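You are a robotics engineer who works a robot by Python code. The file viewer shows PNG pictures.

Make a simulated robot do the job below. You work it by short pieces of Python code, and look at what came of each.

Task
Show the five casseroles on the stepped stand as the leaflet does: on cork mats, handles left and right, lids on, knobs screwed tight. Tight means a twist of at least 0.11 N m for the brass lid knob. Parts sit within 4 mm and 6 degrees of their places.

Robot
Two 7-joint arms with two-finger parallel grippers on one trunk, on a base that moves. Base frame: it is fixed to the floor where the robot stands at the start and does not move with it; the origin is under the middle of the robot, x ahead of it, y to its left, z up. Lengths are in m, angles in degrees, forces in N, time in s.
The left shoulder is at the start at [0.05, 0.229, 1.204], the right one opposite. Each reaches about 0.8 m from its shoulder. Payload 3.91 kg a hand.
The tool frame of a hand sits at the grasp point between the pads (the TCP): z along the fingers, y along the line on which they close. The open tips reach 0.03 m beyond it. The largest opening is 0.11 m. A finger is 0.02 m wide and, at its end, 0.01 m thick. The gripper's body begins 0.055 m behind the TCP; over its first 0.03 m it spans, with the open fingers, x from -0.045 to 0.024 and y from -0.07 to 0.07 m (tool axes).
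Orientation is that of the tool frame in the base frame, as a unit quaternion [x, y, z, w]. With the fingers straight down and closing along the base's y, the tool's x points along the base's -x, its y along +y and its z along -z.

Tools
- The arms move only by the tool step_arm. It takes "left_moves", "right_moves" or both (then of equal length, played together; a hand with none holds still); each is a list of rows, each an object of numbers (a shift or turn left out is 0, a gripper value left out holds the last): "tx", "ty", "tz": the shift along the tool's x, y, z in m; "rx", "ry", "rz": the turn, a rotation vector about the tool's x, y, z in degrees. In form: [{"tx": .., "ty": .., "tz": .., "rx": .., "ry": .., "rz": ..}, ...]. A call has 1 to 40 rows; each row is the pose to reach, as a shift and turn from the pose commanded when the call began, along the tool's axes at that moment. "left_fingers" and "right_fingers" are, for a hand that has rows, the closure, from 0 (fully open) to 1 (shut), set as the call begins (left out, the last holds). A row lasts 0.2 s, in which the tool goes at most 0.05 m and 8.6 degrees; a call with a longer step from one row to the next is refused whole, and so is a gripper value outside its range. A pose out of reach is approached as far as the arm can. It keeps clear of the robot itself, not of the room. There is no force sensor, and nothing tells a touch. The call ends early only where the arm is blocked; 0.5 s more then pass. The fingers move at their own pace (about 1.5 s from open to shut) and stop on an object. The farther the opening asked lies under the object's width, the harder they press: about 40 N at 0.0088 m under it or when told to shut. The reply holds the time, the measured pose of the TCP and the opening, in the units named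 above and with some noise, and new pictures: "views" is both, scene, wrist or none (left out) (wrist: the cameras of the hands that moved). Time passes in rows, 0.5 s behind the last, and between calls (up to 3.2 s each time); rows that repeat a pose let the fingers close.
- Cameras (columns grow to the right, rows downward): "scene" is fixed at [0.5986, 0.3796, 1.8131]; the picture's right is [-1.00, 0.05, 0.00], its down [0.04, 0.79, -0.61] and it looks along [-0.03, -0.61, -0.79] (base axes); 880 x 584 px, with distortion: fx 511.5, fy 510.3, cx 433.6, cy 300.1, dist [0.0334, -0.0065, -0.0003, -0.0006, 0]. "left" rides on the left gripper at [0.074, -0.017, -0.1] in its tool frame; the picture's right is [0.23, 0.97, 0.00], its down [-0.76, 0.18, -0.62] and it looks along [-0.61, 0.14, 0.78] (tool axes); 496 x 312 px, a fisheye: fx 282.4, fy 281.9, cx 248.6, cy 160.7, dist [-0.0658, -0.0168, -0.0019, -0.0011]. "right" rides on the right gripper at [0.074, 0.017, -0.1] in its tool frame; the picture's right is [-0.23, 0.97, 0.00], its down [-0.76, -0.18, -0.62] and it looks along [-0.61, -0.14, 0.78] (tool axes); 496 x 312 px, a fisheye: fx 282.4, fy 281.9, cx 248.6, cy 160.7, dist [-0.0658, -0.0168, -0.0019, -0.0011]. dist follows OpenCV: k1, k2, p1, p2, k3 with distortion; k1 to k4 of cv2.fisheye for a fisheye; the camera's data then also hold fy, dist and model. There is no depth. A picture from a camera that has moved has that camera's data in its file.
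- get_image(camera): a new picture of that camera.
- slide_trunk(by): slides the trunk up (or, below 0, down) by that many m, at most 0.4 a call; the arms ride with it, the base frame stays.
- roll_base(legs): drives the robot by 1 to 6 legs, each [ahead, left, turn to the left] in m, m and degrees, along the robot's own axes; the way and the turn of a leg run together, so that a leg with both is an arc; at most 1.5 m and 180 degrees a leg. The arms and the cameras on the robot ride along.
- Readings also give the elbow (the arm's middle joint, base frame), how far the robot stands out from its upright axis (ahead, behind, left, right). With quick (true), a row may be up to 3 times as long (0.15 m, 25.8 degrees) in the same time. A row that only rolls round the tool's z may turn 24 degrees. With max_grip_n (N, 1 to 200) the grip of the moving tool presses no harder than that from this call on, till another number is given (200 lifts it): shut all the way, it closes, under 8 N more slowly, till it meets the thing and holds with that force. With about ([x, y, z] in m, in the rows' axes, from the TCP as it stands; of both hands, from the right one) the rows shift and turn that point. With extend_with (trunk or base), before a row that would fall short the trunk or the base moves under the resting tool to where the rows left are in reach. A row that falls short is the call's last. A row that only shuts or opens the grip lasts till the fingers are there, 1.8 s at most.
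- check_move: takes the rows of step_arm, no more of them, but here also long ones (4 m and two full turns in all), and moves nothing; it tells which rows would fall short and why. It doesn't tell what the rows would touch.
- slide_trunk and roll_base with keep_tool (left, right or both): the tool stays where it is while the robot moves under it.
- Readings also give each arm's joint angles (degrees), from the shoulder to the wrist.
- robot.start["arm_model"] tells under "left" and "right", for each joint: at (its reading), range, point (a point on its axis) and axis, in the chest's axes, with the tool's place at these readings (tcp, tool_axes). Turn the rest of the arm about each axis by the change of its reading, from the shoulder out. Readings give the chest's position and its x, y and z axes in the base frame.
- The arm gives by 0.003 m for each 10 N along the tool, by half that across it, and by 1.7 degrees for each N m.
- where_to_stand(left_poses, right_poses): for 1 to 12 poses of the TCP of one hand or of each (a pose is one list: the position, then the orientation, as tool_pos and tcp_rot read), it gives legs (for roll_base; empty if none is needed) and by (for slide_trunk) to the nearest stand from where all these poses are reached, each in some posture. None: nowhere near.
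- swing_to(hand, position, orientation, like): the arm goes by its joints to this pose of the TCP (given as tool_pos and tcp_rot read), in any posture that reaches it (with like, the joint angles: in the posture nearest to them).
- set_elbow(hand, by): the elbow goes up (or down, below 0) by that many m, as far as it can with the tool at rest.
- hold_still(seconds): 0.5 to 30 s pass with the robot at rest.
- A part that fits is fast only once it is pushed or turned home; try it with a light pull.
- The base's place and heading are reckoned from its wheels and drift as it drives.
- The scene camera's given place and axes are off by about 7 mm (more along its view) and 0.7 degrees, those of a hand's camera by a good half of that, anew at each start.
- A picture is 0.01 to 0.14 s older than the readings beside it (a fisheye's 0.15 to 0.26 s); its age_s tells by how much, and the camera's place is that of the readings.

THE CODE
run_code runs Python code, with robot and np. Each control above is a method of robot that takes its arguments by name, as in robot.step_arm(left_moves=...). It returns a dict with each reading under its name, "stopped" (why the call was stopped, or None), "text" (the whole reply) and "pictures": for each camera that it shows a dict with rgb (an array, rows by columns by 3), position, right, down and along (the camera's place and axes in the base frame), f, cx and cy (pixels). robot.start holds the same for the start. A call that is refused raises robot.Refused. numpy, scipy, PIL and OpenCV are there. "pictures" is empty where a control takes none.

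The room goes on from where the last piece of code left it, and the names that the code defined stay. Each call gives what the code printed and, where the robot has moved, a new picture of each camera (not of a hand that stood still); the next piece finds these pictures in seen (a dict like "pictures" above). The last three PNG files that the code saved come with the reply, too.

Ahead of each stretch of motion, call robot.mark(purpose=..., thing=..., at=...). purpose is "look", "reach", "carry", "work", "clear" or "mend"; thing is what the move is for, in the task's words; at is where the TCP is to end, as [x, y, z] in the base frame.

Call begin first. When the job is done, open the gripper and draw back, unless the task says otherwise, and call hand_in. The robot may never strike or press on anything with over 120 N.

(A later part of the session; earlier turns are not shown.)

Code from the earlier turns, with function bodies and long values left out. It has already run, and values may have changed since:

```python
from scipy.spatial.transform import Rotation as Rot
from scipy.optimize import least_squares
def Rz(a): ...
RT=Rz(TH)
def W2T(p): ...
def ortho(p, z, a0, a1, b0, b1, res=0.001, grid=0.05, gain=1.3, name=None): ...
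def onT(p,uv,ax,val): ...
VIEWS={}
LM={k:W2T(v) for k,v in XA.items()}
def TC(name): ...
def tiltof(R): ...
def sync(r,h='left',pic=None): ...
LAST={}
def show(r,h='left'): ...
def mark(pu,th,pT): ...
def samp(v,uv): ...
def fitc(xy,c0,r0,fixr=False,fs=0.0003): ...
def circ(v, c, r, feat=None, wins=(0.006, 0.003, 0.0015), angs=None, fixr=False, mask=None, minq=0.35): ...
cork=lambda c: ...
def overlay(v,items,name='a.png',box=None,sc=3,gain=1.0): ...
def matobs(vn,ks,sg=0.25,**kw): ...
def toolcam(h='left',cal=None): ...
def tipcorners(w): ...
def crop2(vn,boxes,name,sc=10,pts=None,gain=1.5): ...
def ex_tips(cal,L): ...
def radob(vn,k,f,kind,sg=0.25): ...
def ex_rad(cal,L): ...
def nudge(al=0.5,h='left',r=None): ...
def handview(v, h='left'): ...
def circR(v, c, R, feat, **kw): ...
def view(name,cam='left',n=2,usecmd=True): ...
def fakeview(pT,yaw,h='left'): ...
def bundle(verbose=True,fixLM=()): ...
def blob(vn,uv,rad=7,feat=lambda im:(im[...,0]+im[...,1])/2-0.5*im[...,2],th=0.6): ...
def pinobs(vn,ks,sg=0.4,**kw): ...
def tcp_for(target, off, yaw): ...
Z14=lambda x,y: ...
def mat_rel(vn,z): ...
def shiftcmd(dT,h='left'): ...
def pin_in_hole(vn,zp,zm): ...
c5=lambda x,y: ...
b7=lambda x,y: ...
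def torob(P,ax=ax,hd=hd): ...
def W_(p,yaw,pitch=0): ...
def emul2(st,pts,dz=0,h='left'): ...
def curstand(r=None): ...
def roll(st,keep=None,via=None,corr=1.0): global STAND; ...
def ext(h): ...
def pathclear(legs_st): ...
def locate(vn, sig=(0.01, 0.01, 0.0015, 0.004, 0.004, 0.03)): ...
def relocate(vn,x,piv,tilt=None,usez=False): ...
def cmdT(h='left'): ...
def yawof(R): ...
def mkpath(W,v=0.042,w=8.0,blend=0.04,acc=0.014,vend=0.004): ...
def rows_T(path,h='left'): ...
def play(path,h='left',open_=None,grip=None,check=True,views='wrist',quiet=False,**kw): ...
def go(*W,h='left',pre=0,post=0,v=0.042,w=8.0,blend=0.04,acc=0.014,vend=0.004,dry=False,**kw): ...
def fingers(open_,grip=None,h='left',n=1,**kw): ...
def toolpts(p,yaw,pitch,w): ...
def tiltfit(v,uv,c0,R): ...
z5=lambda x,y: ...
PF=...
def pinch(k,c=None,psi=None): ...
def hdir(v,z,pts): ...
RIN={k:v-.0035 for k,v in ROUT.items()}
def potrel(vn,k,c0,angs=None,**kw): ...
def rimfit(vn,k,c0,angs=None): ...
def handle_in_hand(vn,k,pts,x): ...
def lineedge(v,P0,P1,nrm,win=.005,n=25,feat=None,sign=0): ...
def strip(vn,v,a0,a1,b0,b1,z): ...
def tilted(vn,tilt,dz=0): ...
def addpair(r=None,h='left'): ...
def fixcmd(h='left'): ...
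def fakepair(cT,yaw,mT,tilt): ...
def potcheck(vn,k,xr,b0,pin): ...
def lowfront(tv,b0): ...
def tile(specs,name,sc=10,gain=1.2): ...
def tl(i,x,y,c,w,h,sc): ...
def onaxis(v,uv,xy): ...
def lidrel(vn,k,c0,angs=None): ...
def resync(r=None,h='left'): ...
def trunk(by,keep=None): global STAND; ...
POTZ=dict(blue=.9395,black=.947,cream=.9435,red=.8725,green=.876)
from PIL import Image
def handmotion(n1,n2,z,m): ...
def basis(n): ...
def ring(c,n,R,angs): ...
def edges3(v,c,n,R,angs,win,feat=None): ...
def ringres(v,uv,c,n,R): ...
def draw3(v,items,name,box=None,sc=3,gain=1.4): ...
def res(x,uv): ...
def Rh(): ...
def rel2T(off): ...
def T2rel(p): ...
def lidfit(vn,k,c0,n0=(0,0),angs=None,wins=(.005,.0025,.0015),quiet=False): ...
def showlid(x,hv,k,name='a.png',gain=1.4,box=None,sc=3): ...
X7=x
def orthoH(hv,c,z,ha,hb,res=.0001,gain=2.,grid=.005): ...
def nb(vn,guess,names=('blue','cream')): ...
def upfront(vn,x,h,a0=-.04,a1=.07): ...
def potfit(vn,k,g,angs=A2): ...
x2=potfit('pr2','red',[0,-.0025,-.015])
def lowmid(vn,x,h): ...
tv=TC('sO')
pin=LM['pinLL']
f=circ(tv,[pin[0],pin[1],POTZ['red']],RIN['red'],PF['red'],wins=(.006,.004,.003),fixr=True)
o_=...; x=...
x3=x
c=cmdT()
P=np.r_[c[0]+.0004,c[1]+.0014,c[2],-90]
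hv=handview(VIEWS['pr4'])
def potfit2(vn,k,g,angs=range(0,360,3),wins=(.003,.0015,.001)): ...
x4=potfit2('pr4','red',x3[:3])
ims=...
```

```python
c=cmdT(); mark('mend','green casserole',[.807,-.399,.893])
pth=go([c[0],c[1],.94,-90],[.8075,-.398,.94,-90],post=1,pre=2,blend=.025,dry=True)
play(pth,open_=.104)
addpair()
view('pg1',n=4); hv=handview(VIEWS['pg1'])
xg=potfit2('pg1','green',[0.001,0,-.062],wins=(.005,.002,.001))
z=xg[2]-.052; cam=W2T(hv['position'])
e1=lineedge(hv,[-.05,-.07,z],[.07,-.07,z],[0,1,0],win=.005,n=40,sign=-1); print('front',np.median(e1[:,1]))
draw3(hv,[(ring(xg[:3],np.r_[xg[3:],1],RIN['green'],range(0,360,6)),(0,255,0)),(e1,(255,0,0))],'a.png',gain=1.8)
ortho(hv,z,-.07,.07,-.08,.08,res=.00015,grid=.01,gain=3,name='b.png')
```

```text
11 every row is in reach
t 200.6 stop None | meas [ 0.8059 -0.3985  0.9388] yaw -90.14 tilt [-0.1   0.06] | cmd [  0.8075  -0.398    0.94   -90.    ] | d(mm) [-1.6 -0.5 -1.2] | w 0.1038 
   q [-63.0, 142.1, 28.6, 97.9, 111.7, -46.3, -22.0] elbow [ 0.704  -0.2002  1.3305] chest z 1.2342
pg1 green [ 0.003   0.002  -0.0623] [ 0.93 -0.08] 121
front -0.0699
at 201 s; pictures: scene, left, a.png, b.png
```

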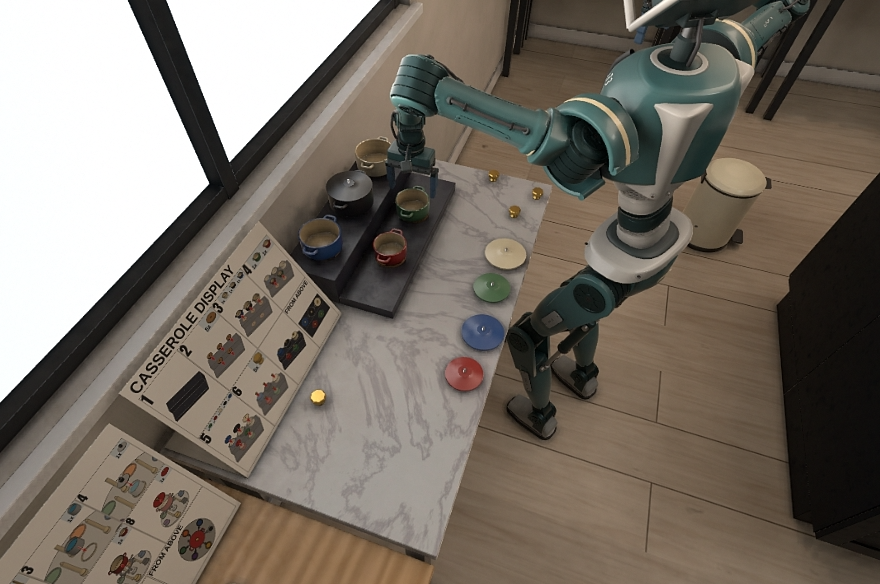

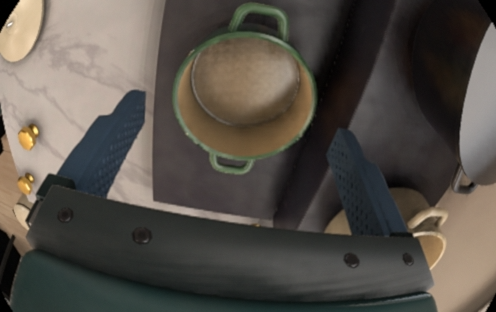

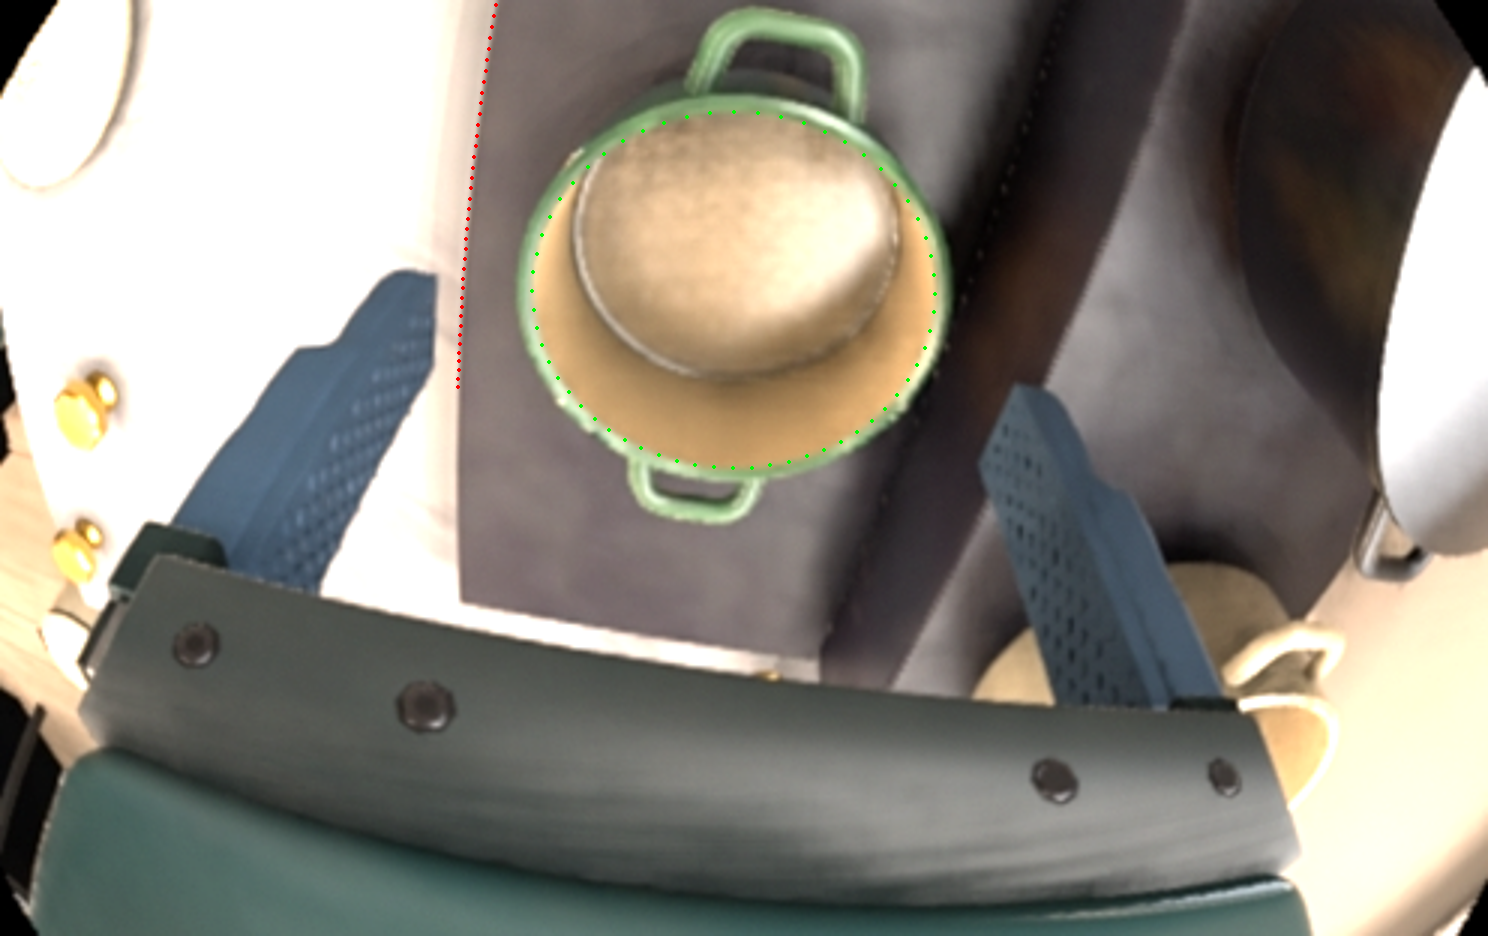

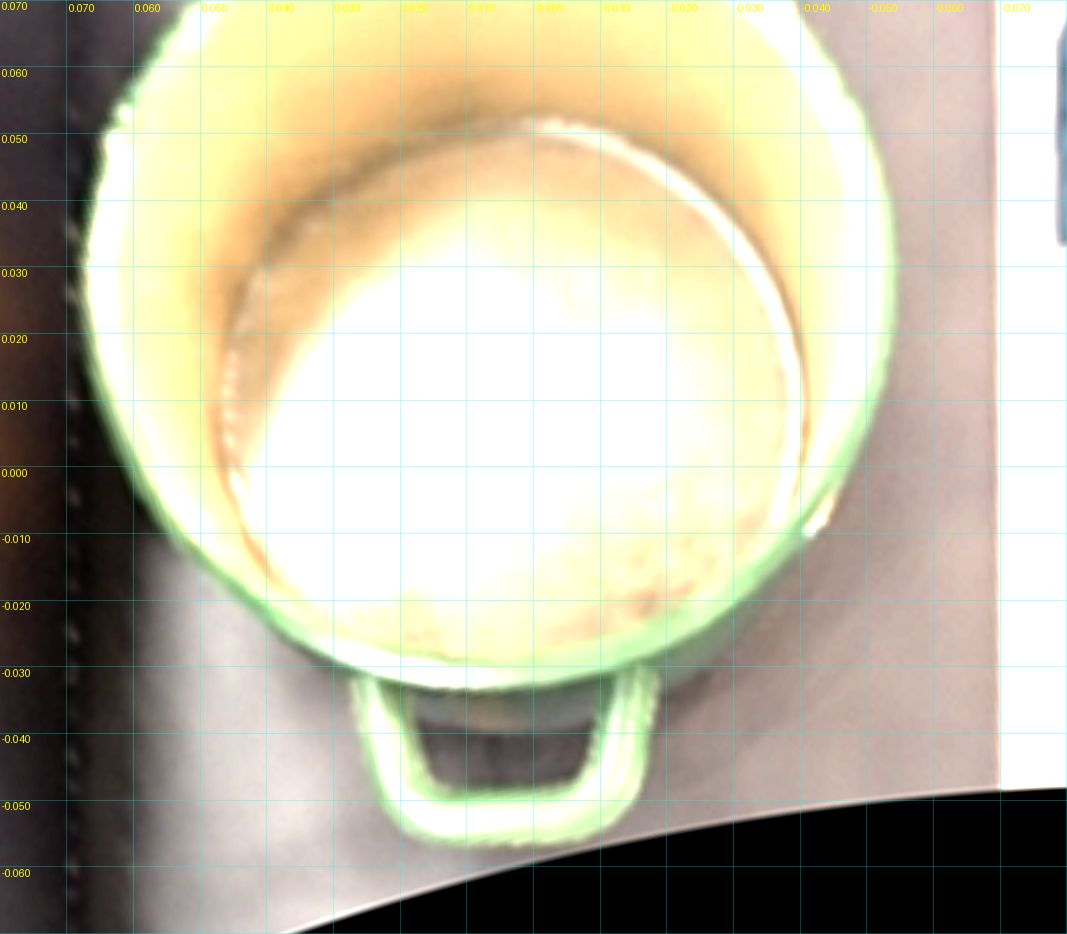

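```python
en=onT(hv,np.array([(470,603),(560,617),(650,632),(740,647),(810,658)])/3-.33,2,z); print('end',en[:,0],'pot b off mm',(np.median(en[:,0])-xg[0]-.1627)*1000)
P=np.r_[rel2T([xg[0],.0003,xg[2]+.019]),-90]; mark('mend','green casserole',P)
go(P,post=1,v=.022,acc=.01,open_=.101)
view('pg2',n=2); x2=potfit2('pg2','green',[0.001,.001,-.02]); f=lowmid('pg2',x2,.053)
P=np.r_[rel2T([0,f+.07-.0007,0]),-90]
play(np.array([P,P,P,P]),open_=0.0,grip=15)
view('pg3',n=2); x3=potfit2('pg3','green',[x2[0],0,x2[2]]); f=lowmid('pg3',x3,.053)
draw3(handview(VIEWS['pg3']),[(ring(x3[:3],np.r_[x3[3:],1],RIN['green'],range(0,360,6)),(0,255,0))],'a.png',gain=1.8)
```

```text
end [0.1656 0.164  0.164  0.1648 0.1656] pot b off mm -0.9661458671992862
NOT MOVED: left hand would fall short: row 3, 4, 5 (row 3: joint 1, 2 at its end (1 is at the shoulder); short by 0.003 m and 0.0 degrees; another posture of the arm reaches the last pose; with extend_with the robot looks for a place from which the rows are in reach)
Traceback (most recent call last):
  File "code136", line 3, in <module>
    go(P,post=1,v=.022,acc=.01,open_=.101)
    ~~^^^^^^^^^^^^^^^^^^^^^^^^^^^^^^^^^^^^
  File "code50", line 60, in go
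    return play(path,h,**kw)
  File "code50", line 44, in play
    if 'every row is in reach' not in q['text']: print('NOT MOVED:',q['text']); raise RuntimeError('reach')
                                                                                ^^^^^^^^^^^^^^^^^^^^^^^^^^^
RuntimeError: reach
at 201 s; pictures: scene
```

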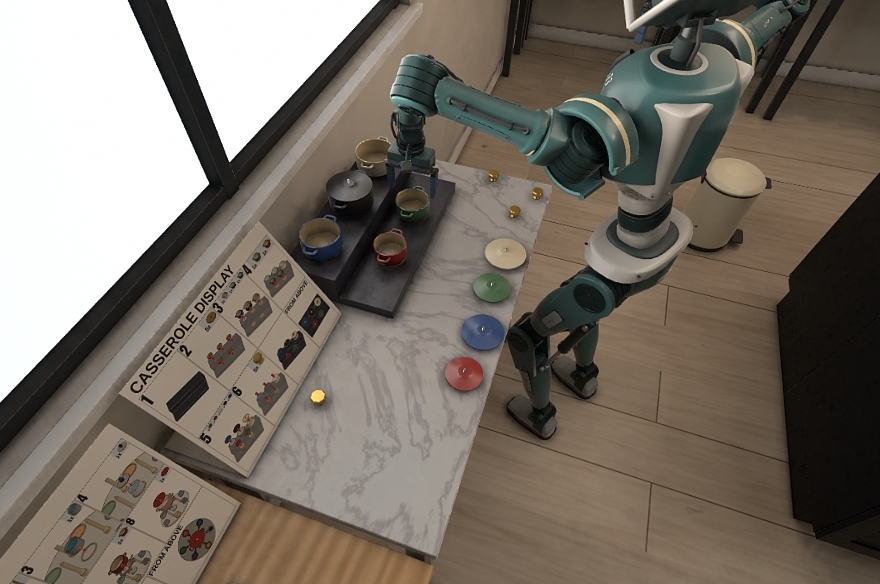

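```python
mark('mend','green casserole',P)
r=robot.set_elbow(hand='left',by=-.10); LAST['r']=r; show(r); print(r['text'].split('\n')[-1])
pth=go(P,post=1,v=.022,acc=.01,dry=True)
view('pg1b',n=2); xg=potfit2('pg1b','green',[0.003,0.002,-.062],wins=(.005,.002,.001)); f=lowmid('pg1b',xg,.053)
```

```text
t 201.5 stop None | meas [ 0.806  -0.3979  0.9391] yaw -90.14 tilt [-0.16 -0.03] | cmd [  0.8075  -0.398    0.94   -90.    ] | d(mm) [-1.5  0.1 -0.9] | w 0.1038 
   q [-64.9, 139.2, 32.7, 98.0, 107.9, -49.3, -20.6] elbow [ 0.7082 -0.1869  1.3207] chest z 1.2338
chest axes: [[0.6165, -0.7874, -0.0001], [0.7874, 0.6165, 0.0002], [-0.0001, -0.0002, 1.0]]
5 left hand would fall short: row 3, 4, 5 (row 3: joint 1, 2 at its end (1 is at the shoulder); short by 0.003 m and 0.0 degrees; another posture of the arm reaches the last pose; with extend_with the robot looks for a place from which the rows are in reach)
pg1b green [ 0.0013  0.0021 -0.0613] [ 1.04 -0.05] 121
front -0.0701 pot from mid mm 2.2
at 201 s; pictures: scene
```

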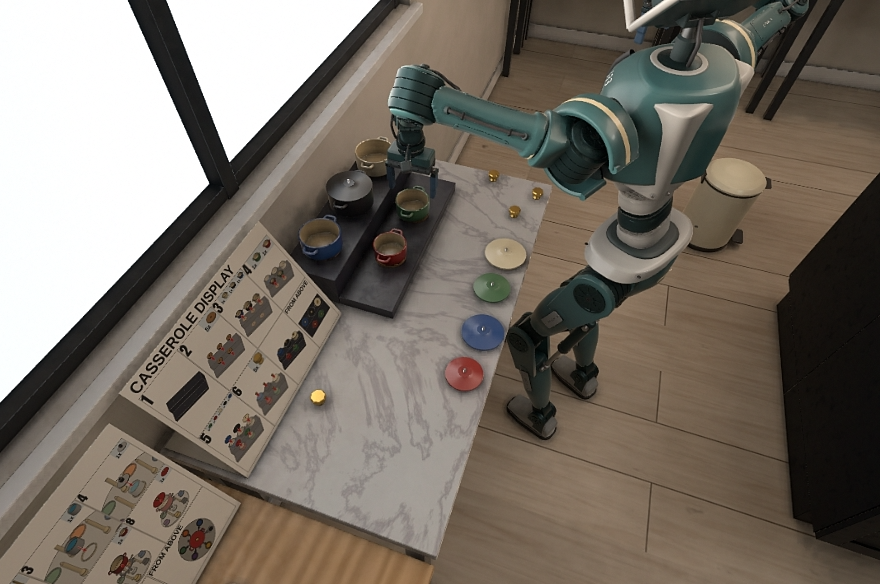

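```python
G=rel2T([xg[0],.0003,xg[2]]); print(G)
for p in (10,15,20,25):
    Rr=Rz(np.radians(-90))@Rot.from_euler('y',-p,degrees=True).as_matrix()
    P=np.r_[G+[0,0,-.003]+Rr@[0,0,.021],-90,p]; print(p,P,end=' '); go(P,post=1,v=.022,acc=.01,dry=True)
```

```text
[ 0.8078 -0.3993  0.8787]
10 [  0.8078  -0.3957   0.8964 -90.      10.    ] 5 every row is in reach
15 [  0.8078  -0.3939   0.896  -90.      15.    ] 5 every row is in reach
20 [  0.8078  -0.3921   0.8955 -90.      20.    ] 6 every row is in reach
25 [  0.8078  -0.3905   0.8948 -90.      25.    ] 6 every row is in reach
at 201 s; pictures: scene
```

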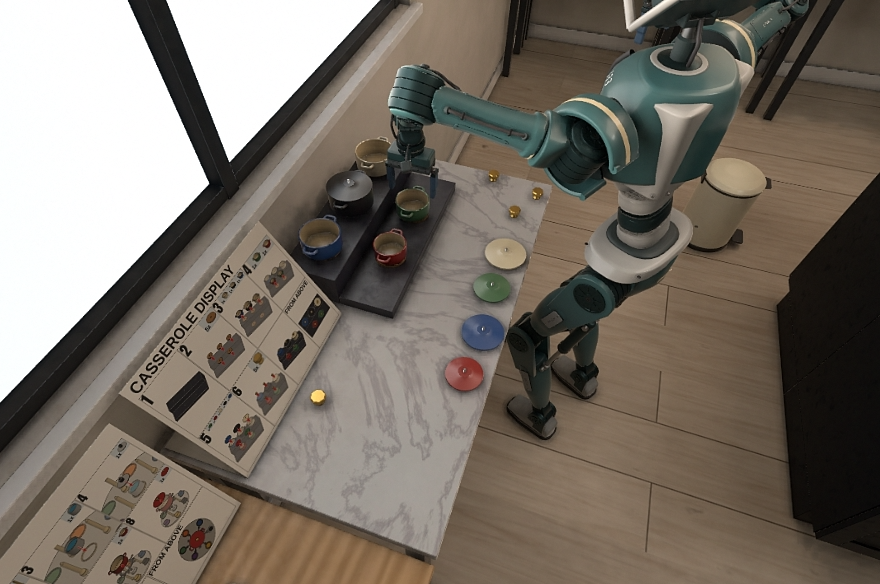

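```python
_hv0=handview
def handview(v,h='left'):
    q=_hv0(v,h); p=v.get('pitch',0)
    if p:
        M=RT@Rot.from_euler('y',-p,degrees=True).as_matrix()@RT.T
        for k in ('position','right','down','along'): q[k]=M@q[k]
    return q
p=15; Rr=Rz(np.radians(-90))@Rot.from_euler('y',-p,degrees=True).as_matrix()
P=np.r_[G+[0,0,-.003]+Rr@[0,0,.021],-90,p]; mark('mend','green casserole',P)
go(P,post=1,v=.022,w=7,acc=.01,open_=.101)
v=view('pg2',n=2); v['pitch']=15
x2=potfit2('pg2','green',[0.0054,.001,-.0173],wins=(.005,.002,.001)); f=lowmid('pg2',x2,.053)
draw3(handview(VIEWS['pg2']),[(ring(x2[:3],np.r_[x2[3:],1],RIN['green'],range(0,360,6)),(0,255,0))],'a.png',gain=1.8)
```

```text
t 202.8 stop None | meas [ 0.8073 -0.3936  0.8955] yaw -90.14 tilt [  0.22 -14.72] | cmd [  0.8078  -0.3939   0.896  -90.    ] | d(mm) [-0.5  0.3 -0.5] | w 0.1009 
   q [-66.4, 137.8, 22.2, 98.0, 121.8, -25.7, -37.1] elbow [ 0.7068 -0.1787  1.3097] chest z 1.2326
pg2 green [ 0.007   0.0004 -0.0166] [0.36 0.06] 118
front -0.0725 pot from mid mm 3.0
at 203 s; pictures: scene, left, a.png
```

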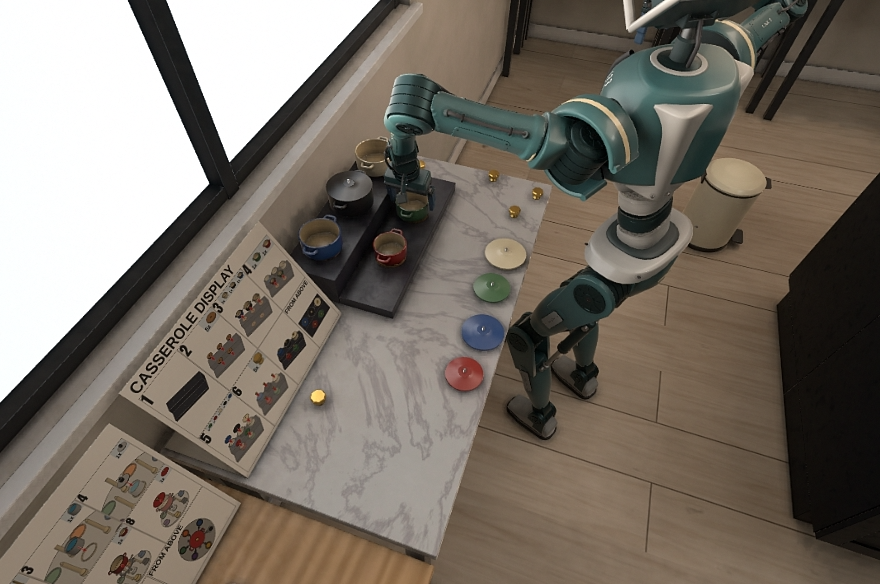

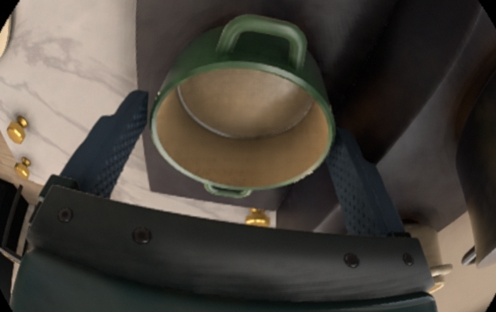

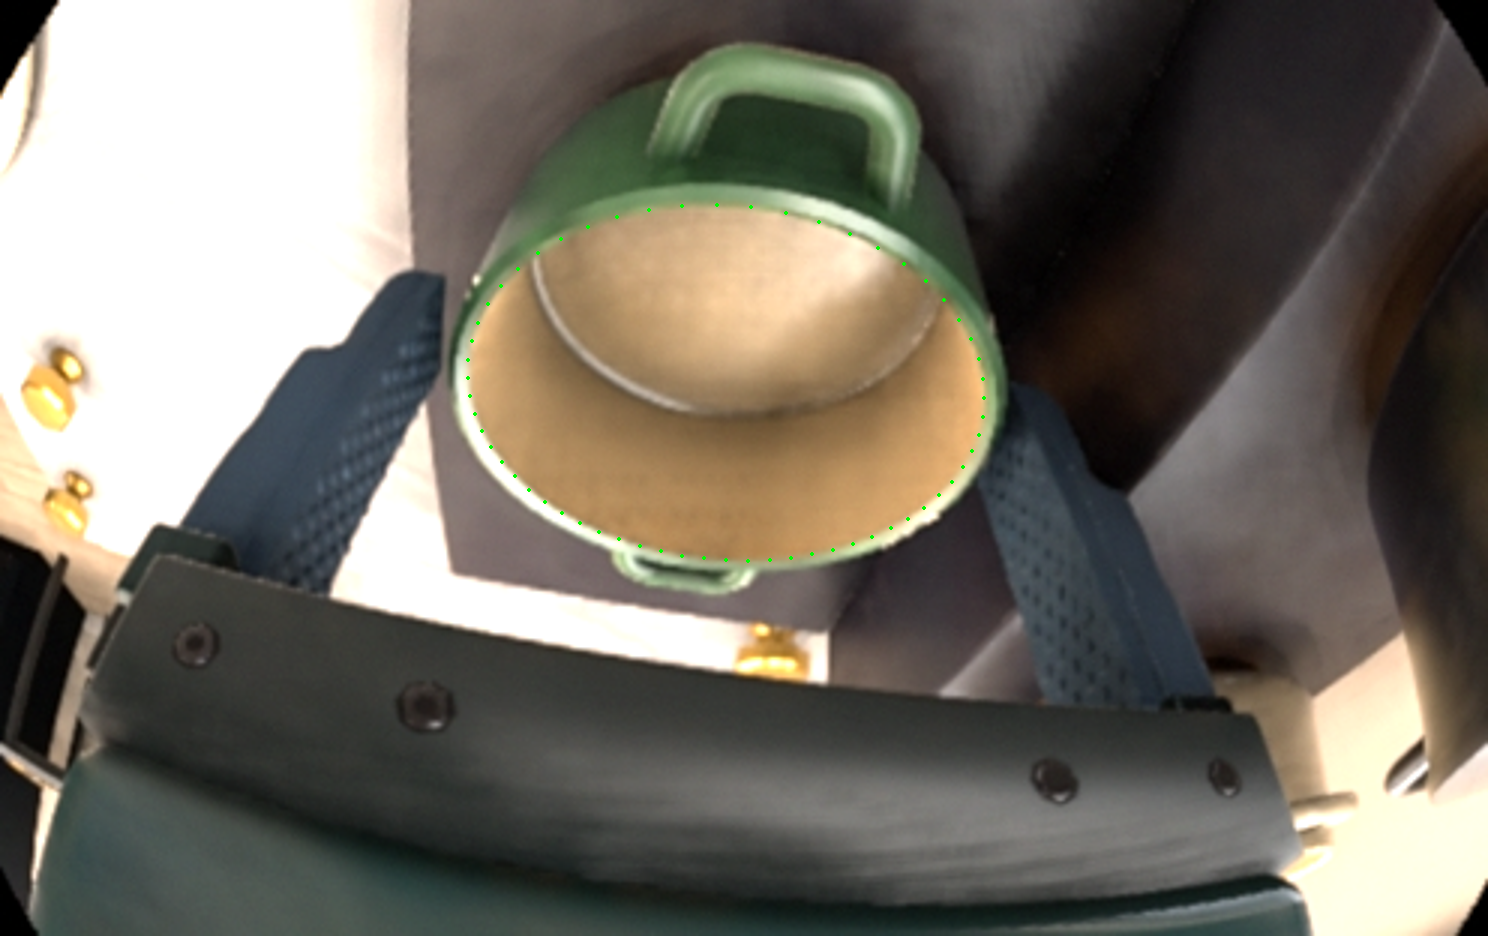

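```python
c=cmdT(); P=np.r_[c[0]-.0026,c[1],c[2],-90,15]; mark('mend','green casserole',P)
play(np.array([np.r_[c,15]*.5+P*.5,P,P,P]),open_=0.0,grip=15)
v=view('pg3',n=2); v['pitch']=15
x3=potfit2('pg3','green',[x2[0],0,x2[2]]); f=lowmid('pg3',x3,.052)
draw3(handview(VIEWS['pg3']),[(ring(x3[:3],np.r_[x3[3:],1],RIN['green'],range(0,360,6)),(0,255,0))],'a.png',gain=1.8)
# dry runs for the way to the blue lid
for pk in ([.52,-.0955,.87,-20,0],[.5284,.027,.87,-20,0]):
    go([P[0],P[1],.94,-90,12],[.70,-.25,.95,-60,0],[.64,pk[1],.90,-35,0],pk,dry=True)
```

```text
t 204.1 stop None | meas [ 0.8037 -0.3936  0.8962] yaw -90.02 tilt [  0.02 -14.84] | cmd [  0.8052  -0.3939   0.896  -90.    ] | d(mm) [-1.5  0.3  0.2] | w 0.0894 
   q [-66.1, 137.6, 22.1, 98.6, 121.5, -25.6, -36.7] elbow [ 0.7067 -0.1789  1.3102] chest z 1.2326
pg3 green [ 0.0062  0.0001 -0.0176] [ 0.41 -0.12] 121
front -0.0688 pot from mid mm -1.1
15 every row is in reach
18 every row is in reach
at 204 s; pictures: scene, left, a.png
```

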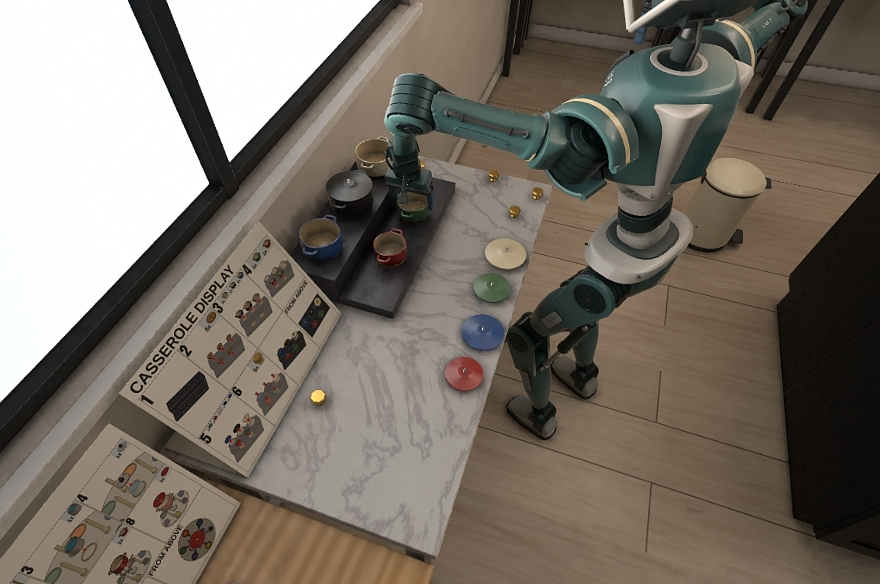

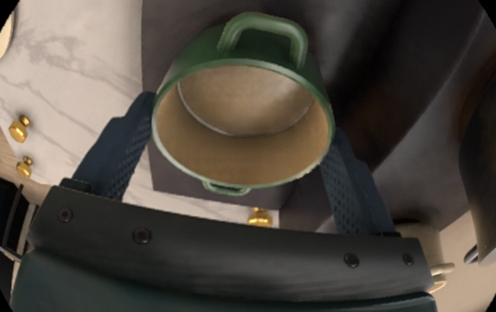

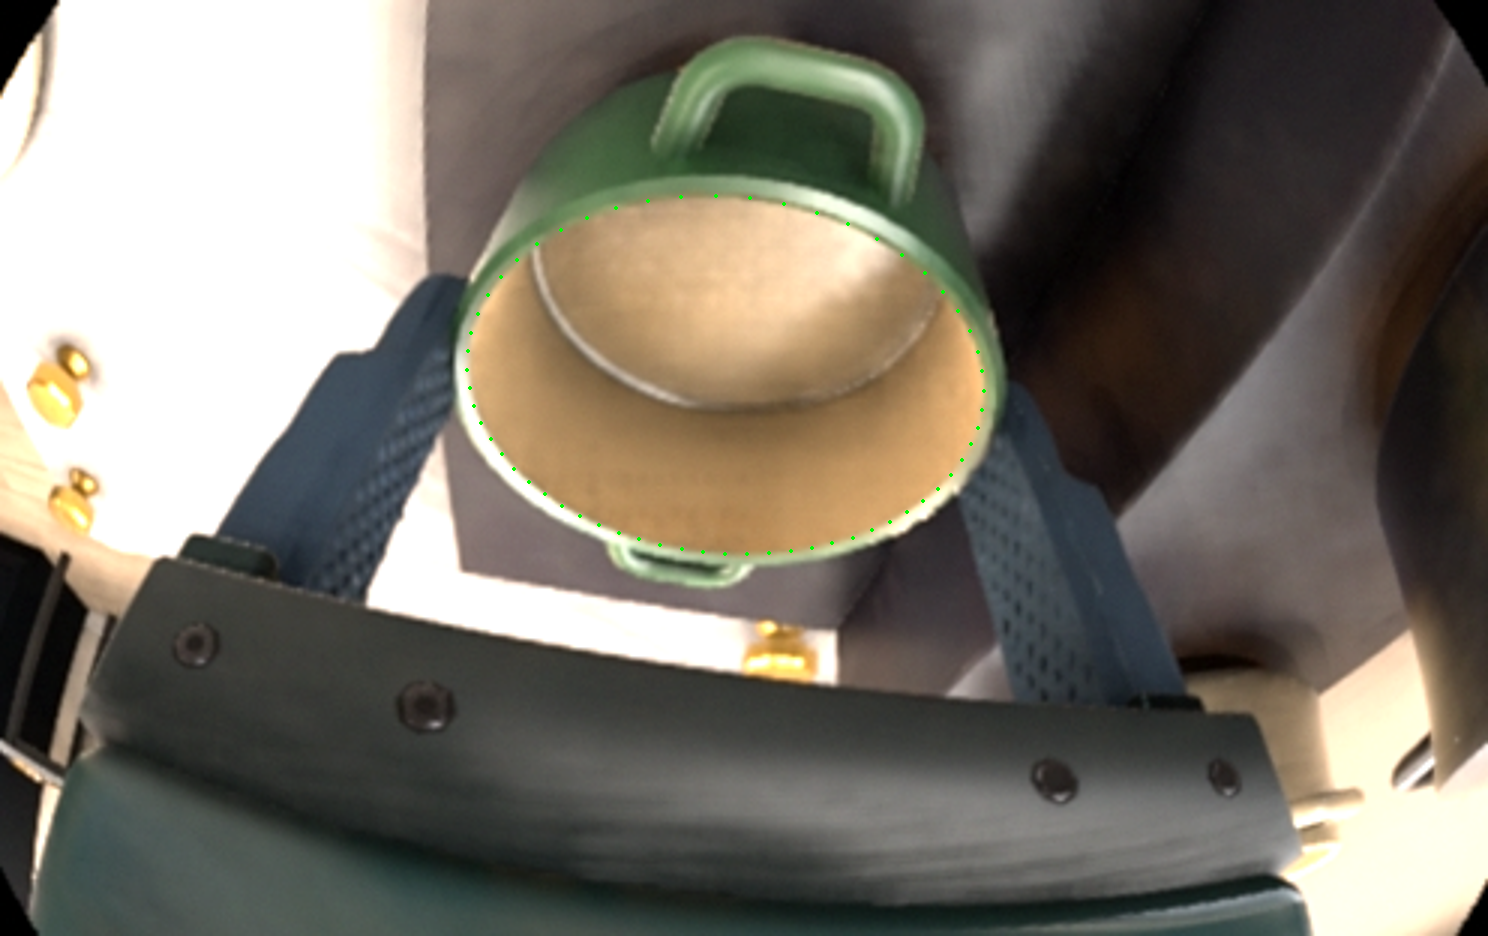

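```python
c=cmdT(); mark('clear','green casserole',[c[0],c[1],.94])
play(np.array([[c[0],c[1],c[2],-90,15],[c[0],c[1],c[2]+.002,-90,15],[c[0],c[1]+.002,c[2]+.012,-90,14.5],[c[0],c[1]+.005,c[2]+.03,-90,13]]),open_=.102,grip=200,quiet=True,views='none')
mark('reach','blue lid',[.521,-.0945,.85])
go([c[0]-.01,c[1]+.015,.95,-87,11],[.70,-.25,.95,-60,0],[.62,-.11,.895,-32,0],[.5205,-.0945,.875,-20,0],[.5205,-.0945,.866,-20,0],post=1,open_=.024,acc=.02)
addpair()
view('lb1',n=2); x,hv=lidfit('lb1','blue',[0,0,-.058]); showlid(x,hv,'blue',gain=1.2); XB=x; print(rel2T(x[:3]))
```

```text
t 208.6 stop None | meas [ 0.5224 -0.0941  0.8662] yaw -20.05 tilt [-0.11 -0.23] | cmd [  0.5205  -0.0945   0.866  -20.    ] | d(mm) [1.9 0.4 0.2] | w 0.0233 
   q [15.5, 113.9, -97.1, 137.7, 21.1, -25.8, 76.6] elbow [0.5281 0.022  1.3351] chest z 1.2323
lb1 blue centre [-0.0014 -0.0005 -0.0617] normal deg [0.  0.1] n 74 med 0.00013
[ 0.519  -0.0945  0.8043]
at 209 s; pictures: scene, left, a.png
```

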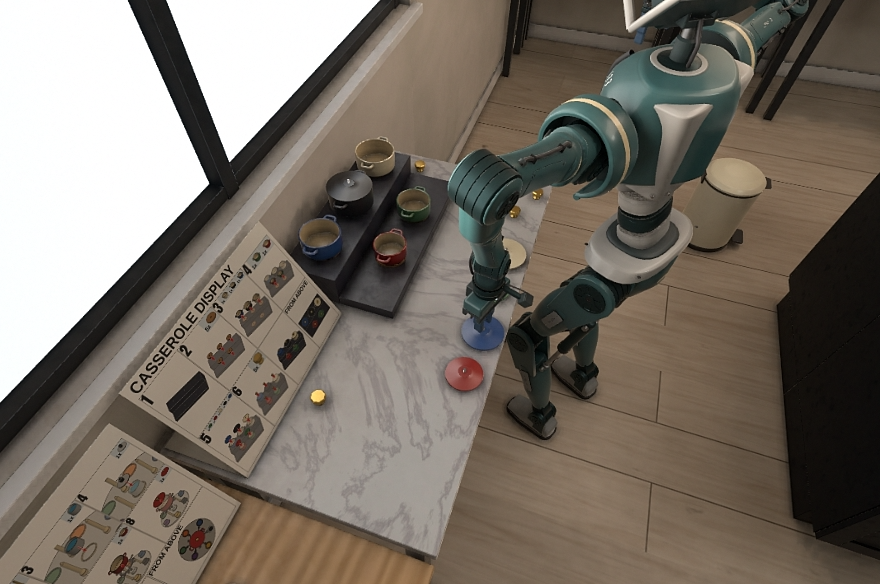

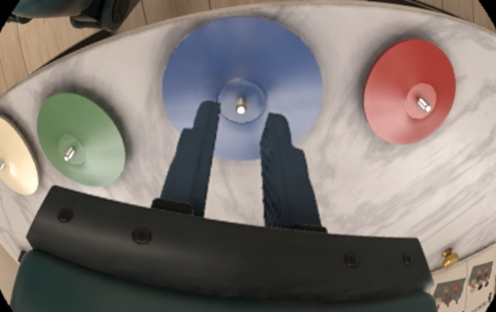

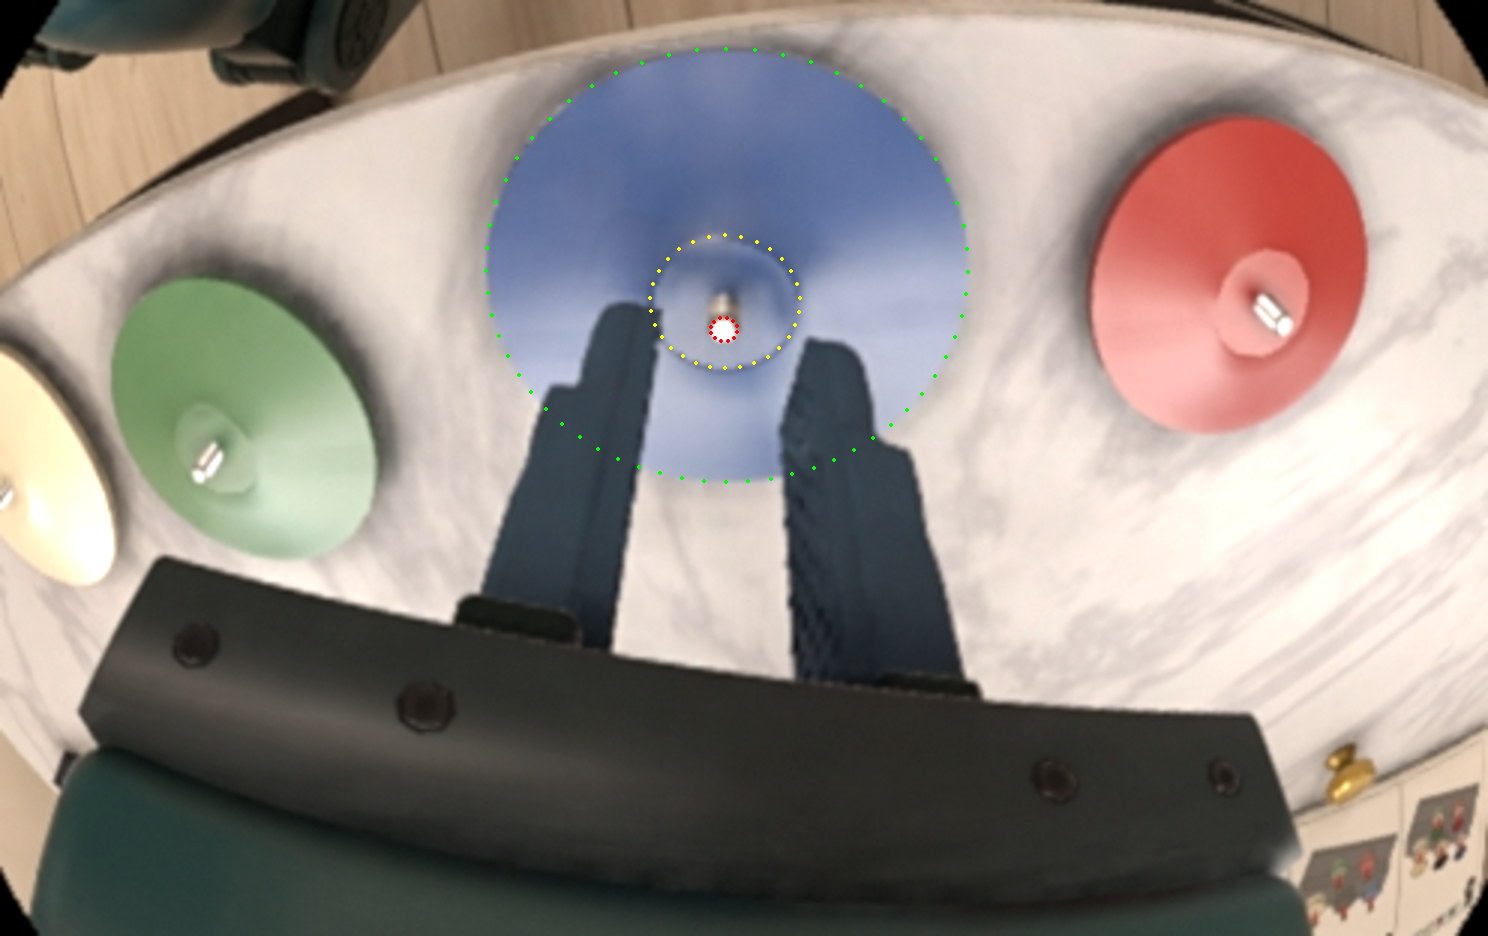

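```python
AL=range(0,360,3)
def guess(vn,uv,z): return onT(handview(VIEWS[vn]),np.array([uv])/3,2,z)[0]
xr_,_=lidfit('lb1','red',guess('lb1',(1232,275),-.06),angs=AL,wins=(.007,.004,.002,.0015)); xg_,_=lidfit('lb1','green',guess('lb1',(243,412),-.06),angs=AL,wins=(.007,.004,.002,.0015))
x4_,h4=lidfit('lk4','red',guess('lk4',(128,288),-.048),angs=AL,wins=(.007,.004,.002,.0015)); showlid(x4_,h4,'red',gain=1.1)
x1_,_=lidfit('lk1','red',guess('lk1',(128,310),-.043),angs=AL,wins=(.007,.004,.002,.0015))
showlid(xr_,handview(VIEWS['lb1']),'red','b.png',1.1,(340,20,480,160),8)
# boss size as a depth gauge
for vn,xx in (('lb1',XB),('lk15',np.array([-.0005,.0002,-.0561])),('lk7',X7)):
    hv=handview(VIEWS[vn]); f=circ(hv,xx[:3]+[0,0,.008],.014,None,wins=(.002,.001),angs=list(range(-60,61,5))+list(range(100,261,5))); print(vn,f['c'],f['r'],f['n'])
```

```text
lb1 red centre [-0.0356  0.1164 -0.061 ] normal deg [0.67 0.03] n 121 med 0.00008
lb1 green centre [ 0.0542 -0.1199 -0.0597] normal deg [-3.08  1.8 ] n 75 med 0.00022
lk4 red centre [ 0.0121 -0.1438 -0.0456] normal deg [-1.18  3.96] n 74 med 0.00022
lk1 red centre [ 0.0141 -0.1385 -0.0386] normal deg [-0.65  3.82] n 70 med 0.00019
lb1 [-0.001  -0.0004 -0.0537] 0.013898122925056426 46
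lk15 [-0.0004  0.0002 -0.0481] 0.013934115591851665 48
lk7 [-0.0023  0.0043 -0.0563] 0.014798726748352269 26
at 209 s; pictures: a.png, b.png
```

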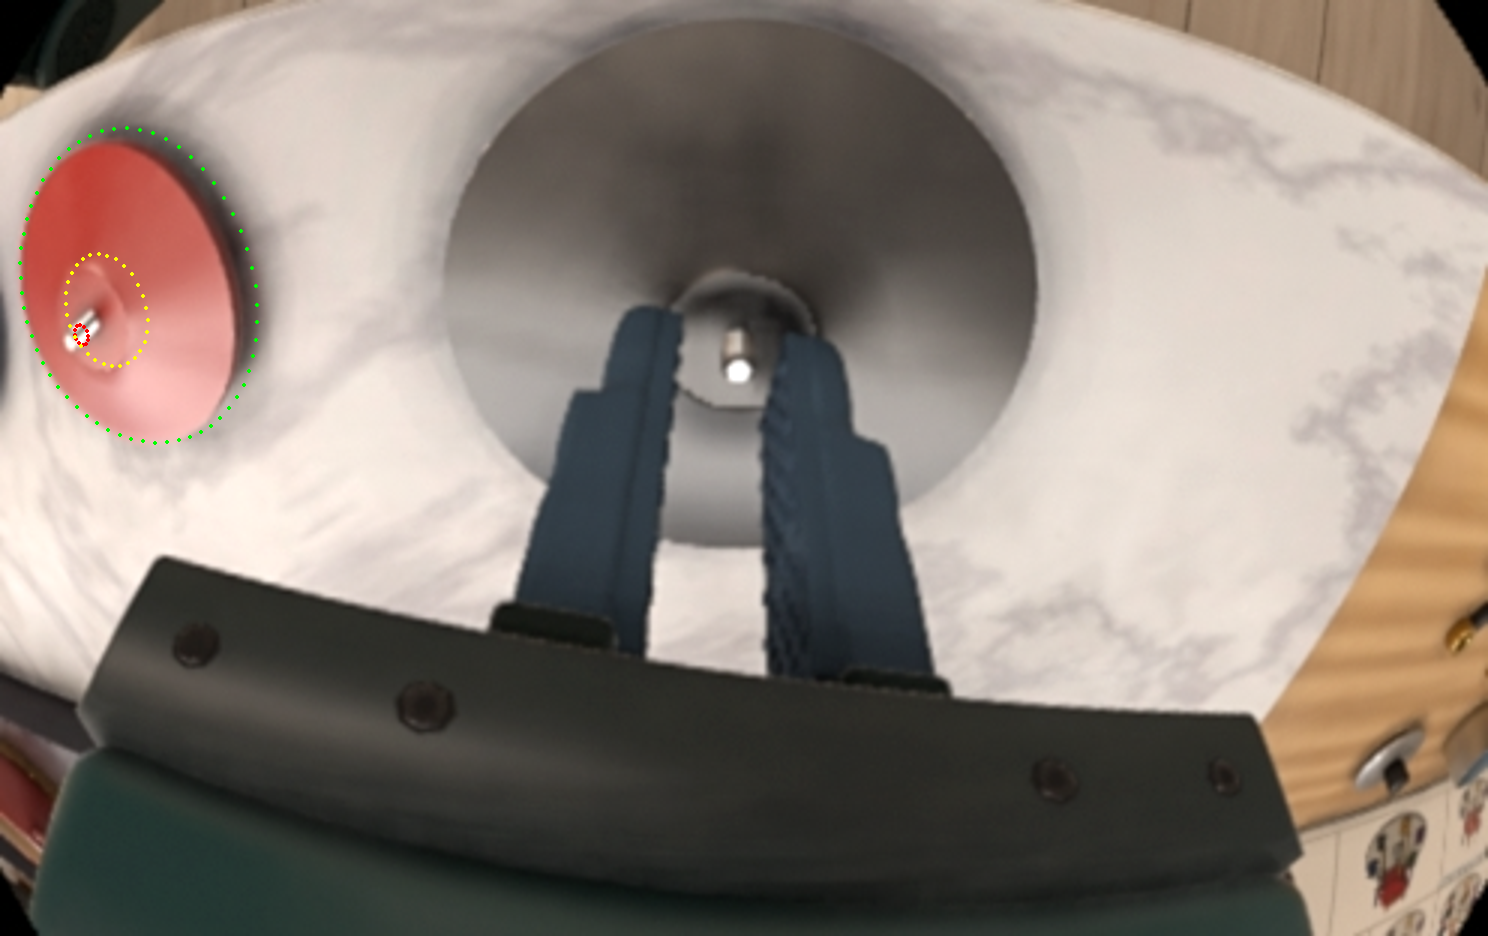

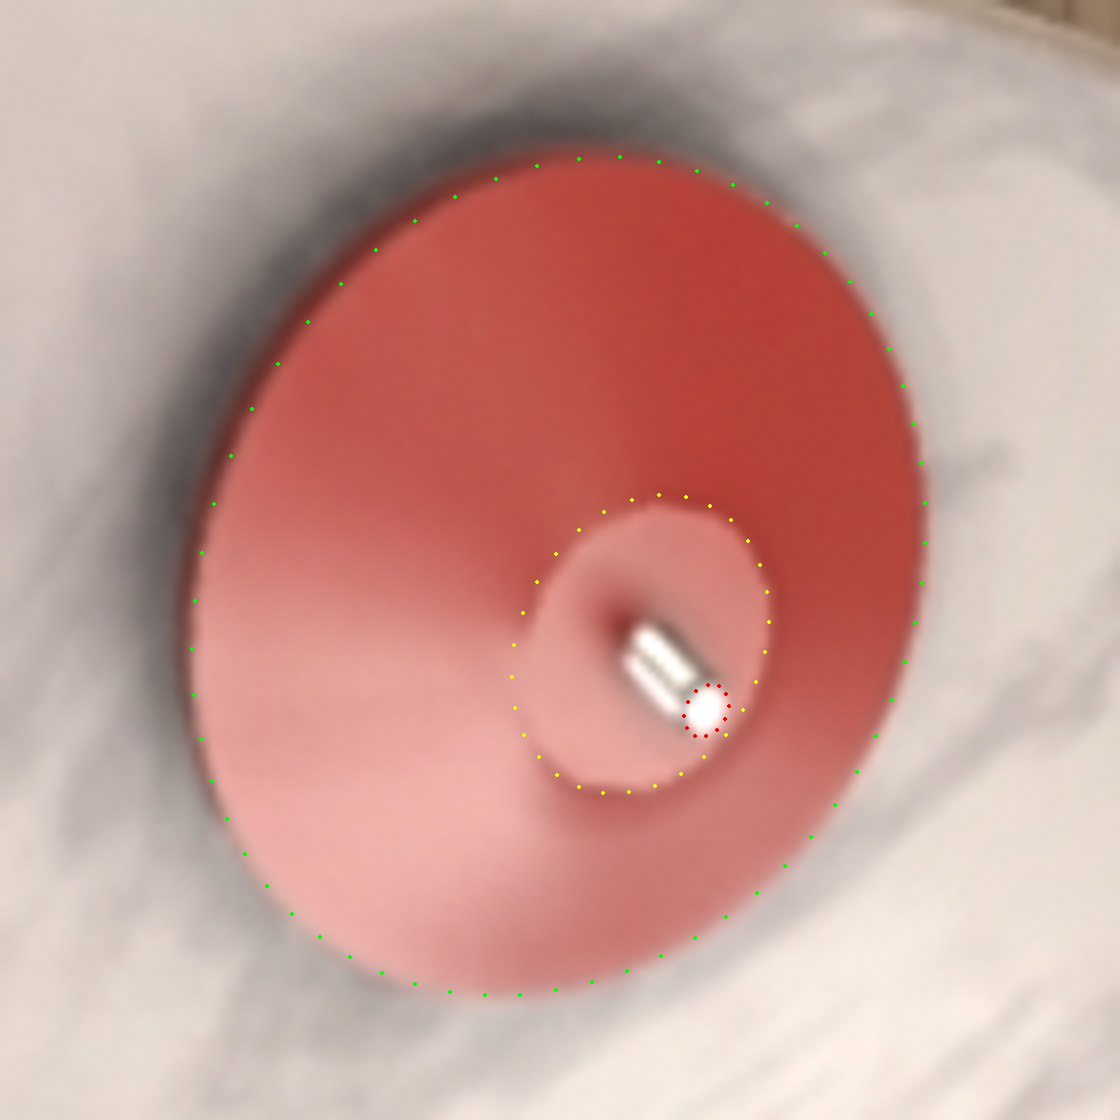

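```python
def grab_lid(k,x,tag):
    y=cmdT()[3]; P=np.r_[rel2T([x[0],x[1],x[2]+.0406]),y]; mark('reach',k+' lid',P)
    go(np.r_[rel2T([x[0],x[1],x[2]+.052]),y],P,post=1,v=.012,acc=.008,vend=.003,blend=.004)
    view(tag+'2',n=2); x2,hv=lidfit(tag+'2',k,[0,0,-.0416])
    if x2[2]<-.0422 or abs(x2[0])>.003: print('not down / off'); return None
    fingers(0.0,200)
    view(tag+'3',n=2); x3,hv=lidfit(tag+'3',k,[x2[0],0,-.0416]); showlid(x3,hv,k,gain=1.2); return x3
XL=grab_lid('blue',XB,'lb')
```

```text
t 209.4 stop None | meas [ 0.5185 -0.0945  0.8493] yaw -20.16 tilt [-0.    0.11] | cmd [  0.519   -0.0945   0.8449 -20.    ] | d(mm) [-0.5 -0.   4.4] | w 0.0233 
   q [17.4, 109.8, -100.0, 135.1, 17.8, -27.1, 79.1] elbow [0.5315 0.025  1.3154] chest z 1.2322
lb2 blue centre [ 0.0006 -0.0007 -0.0414] normal deg [ 0.08 -0.04] n 72 med 0.00009
t 210.2 stop None | meas [ 0.5182 -0.0936  0.8503] yaw -20.16 tilt [-0.    0.11] | cmd [  0.519   -0.0945   0.8449 -20.    ] | d(mm) [-0.8  0.9  5.4] | w 0.0049 
   q [17.6, 109.8, -100.4, 135.3, 17.3, -27.2, 79.6] elbow [0.5315 0.025  1.3154] chest z 1.232
lb3 blue centre [ 0.0017  0.0002 -0.0414] normal deg [0.12 0.03] n 83 med 0.00011
at 210 s; pictures: scene, left, a.png
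```

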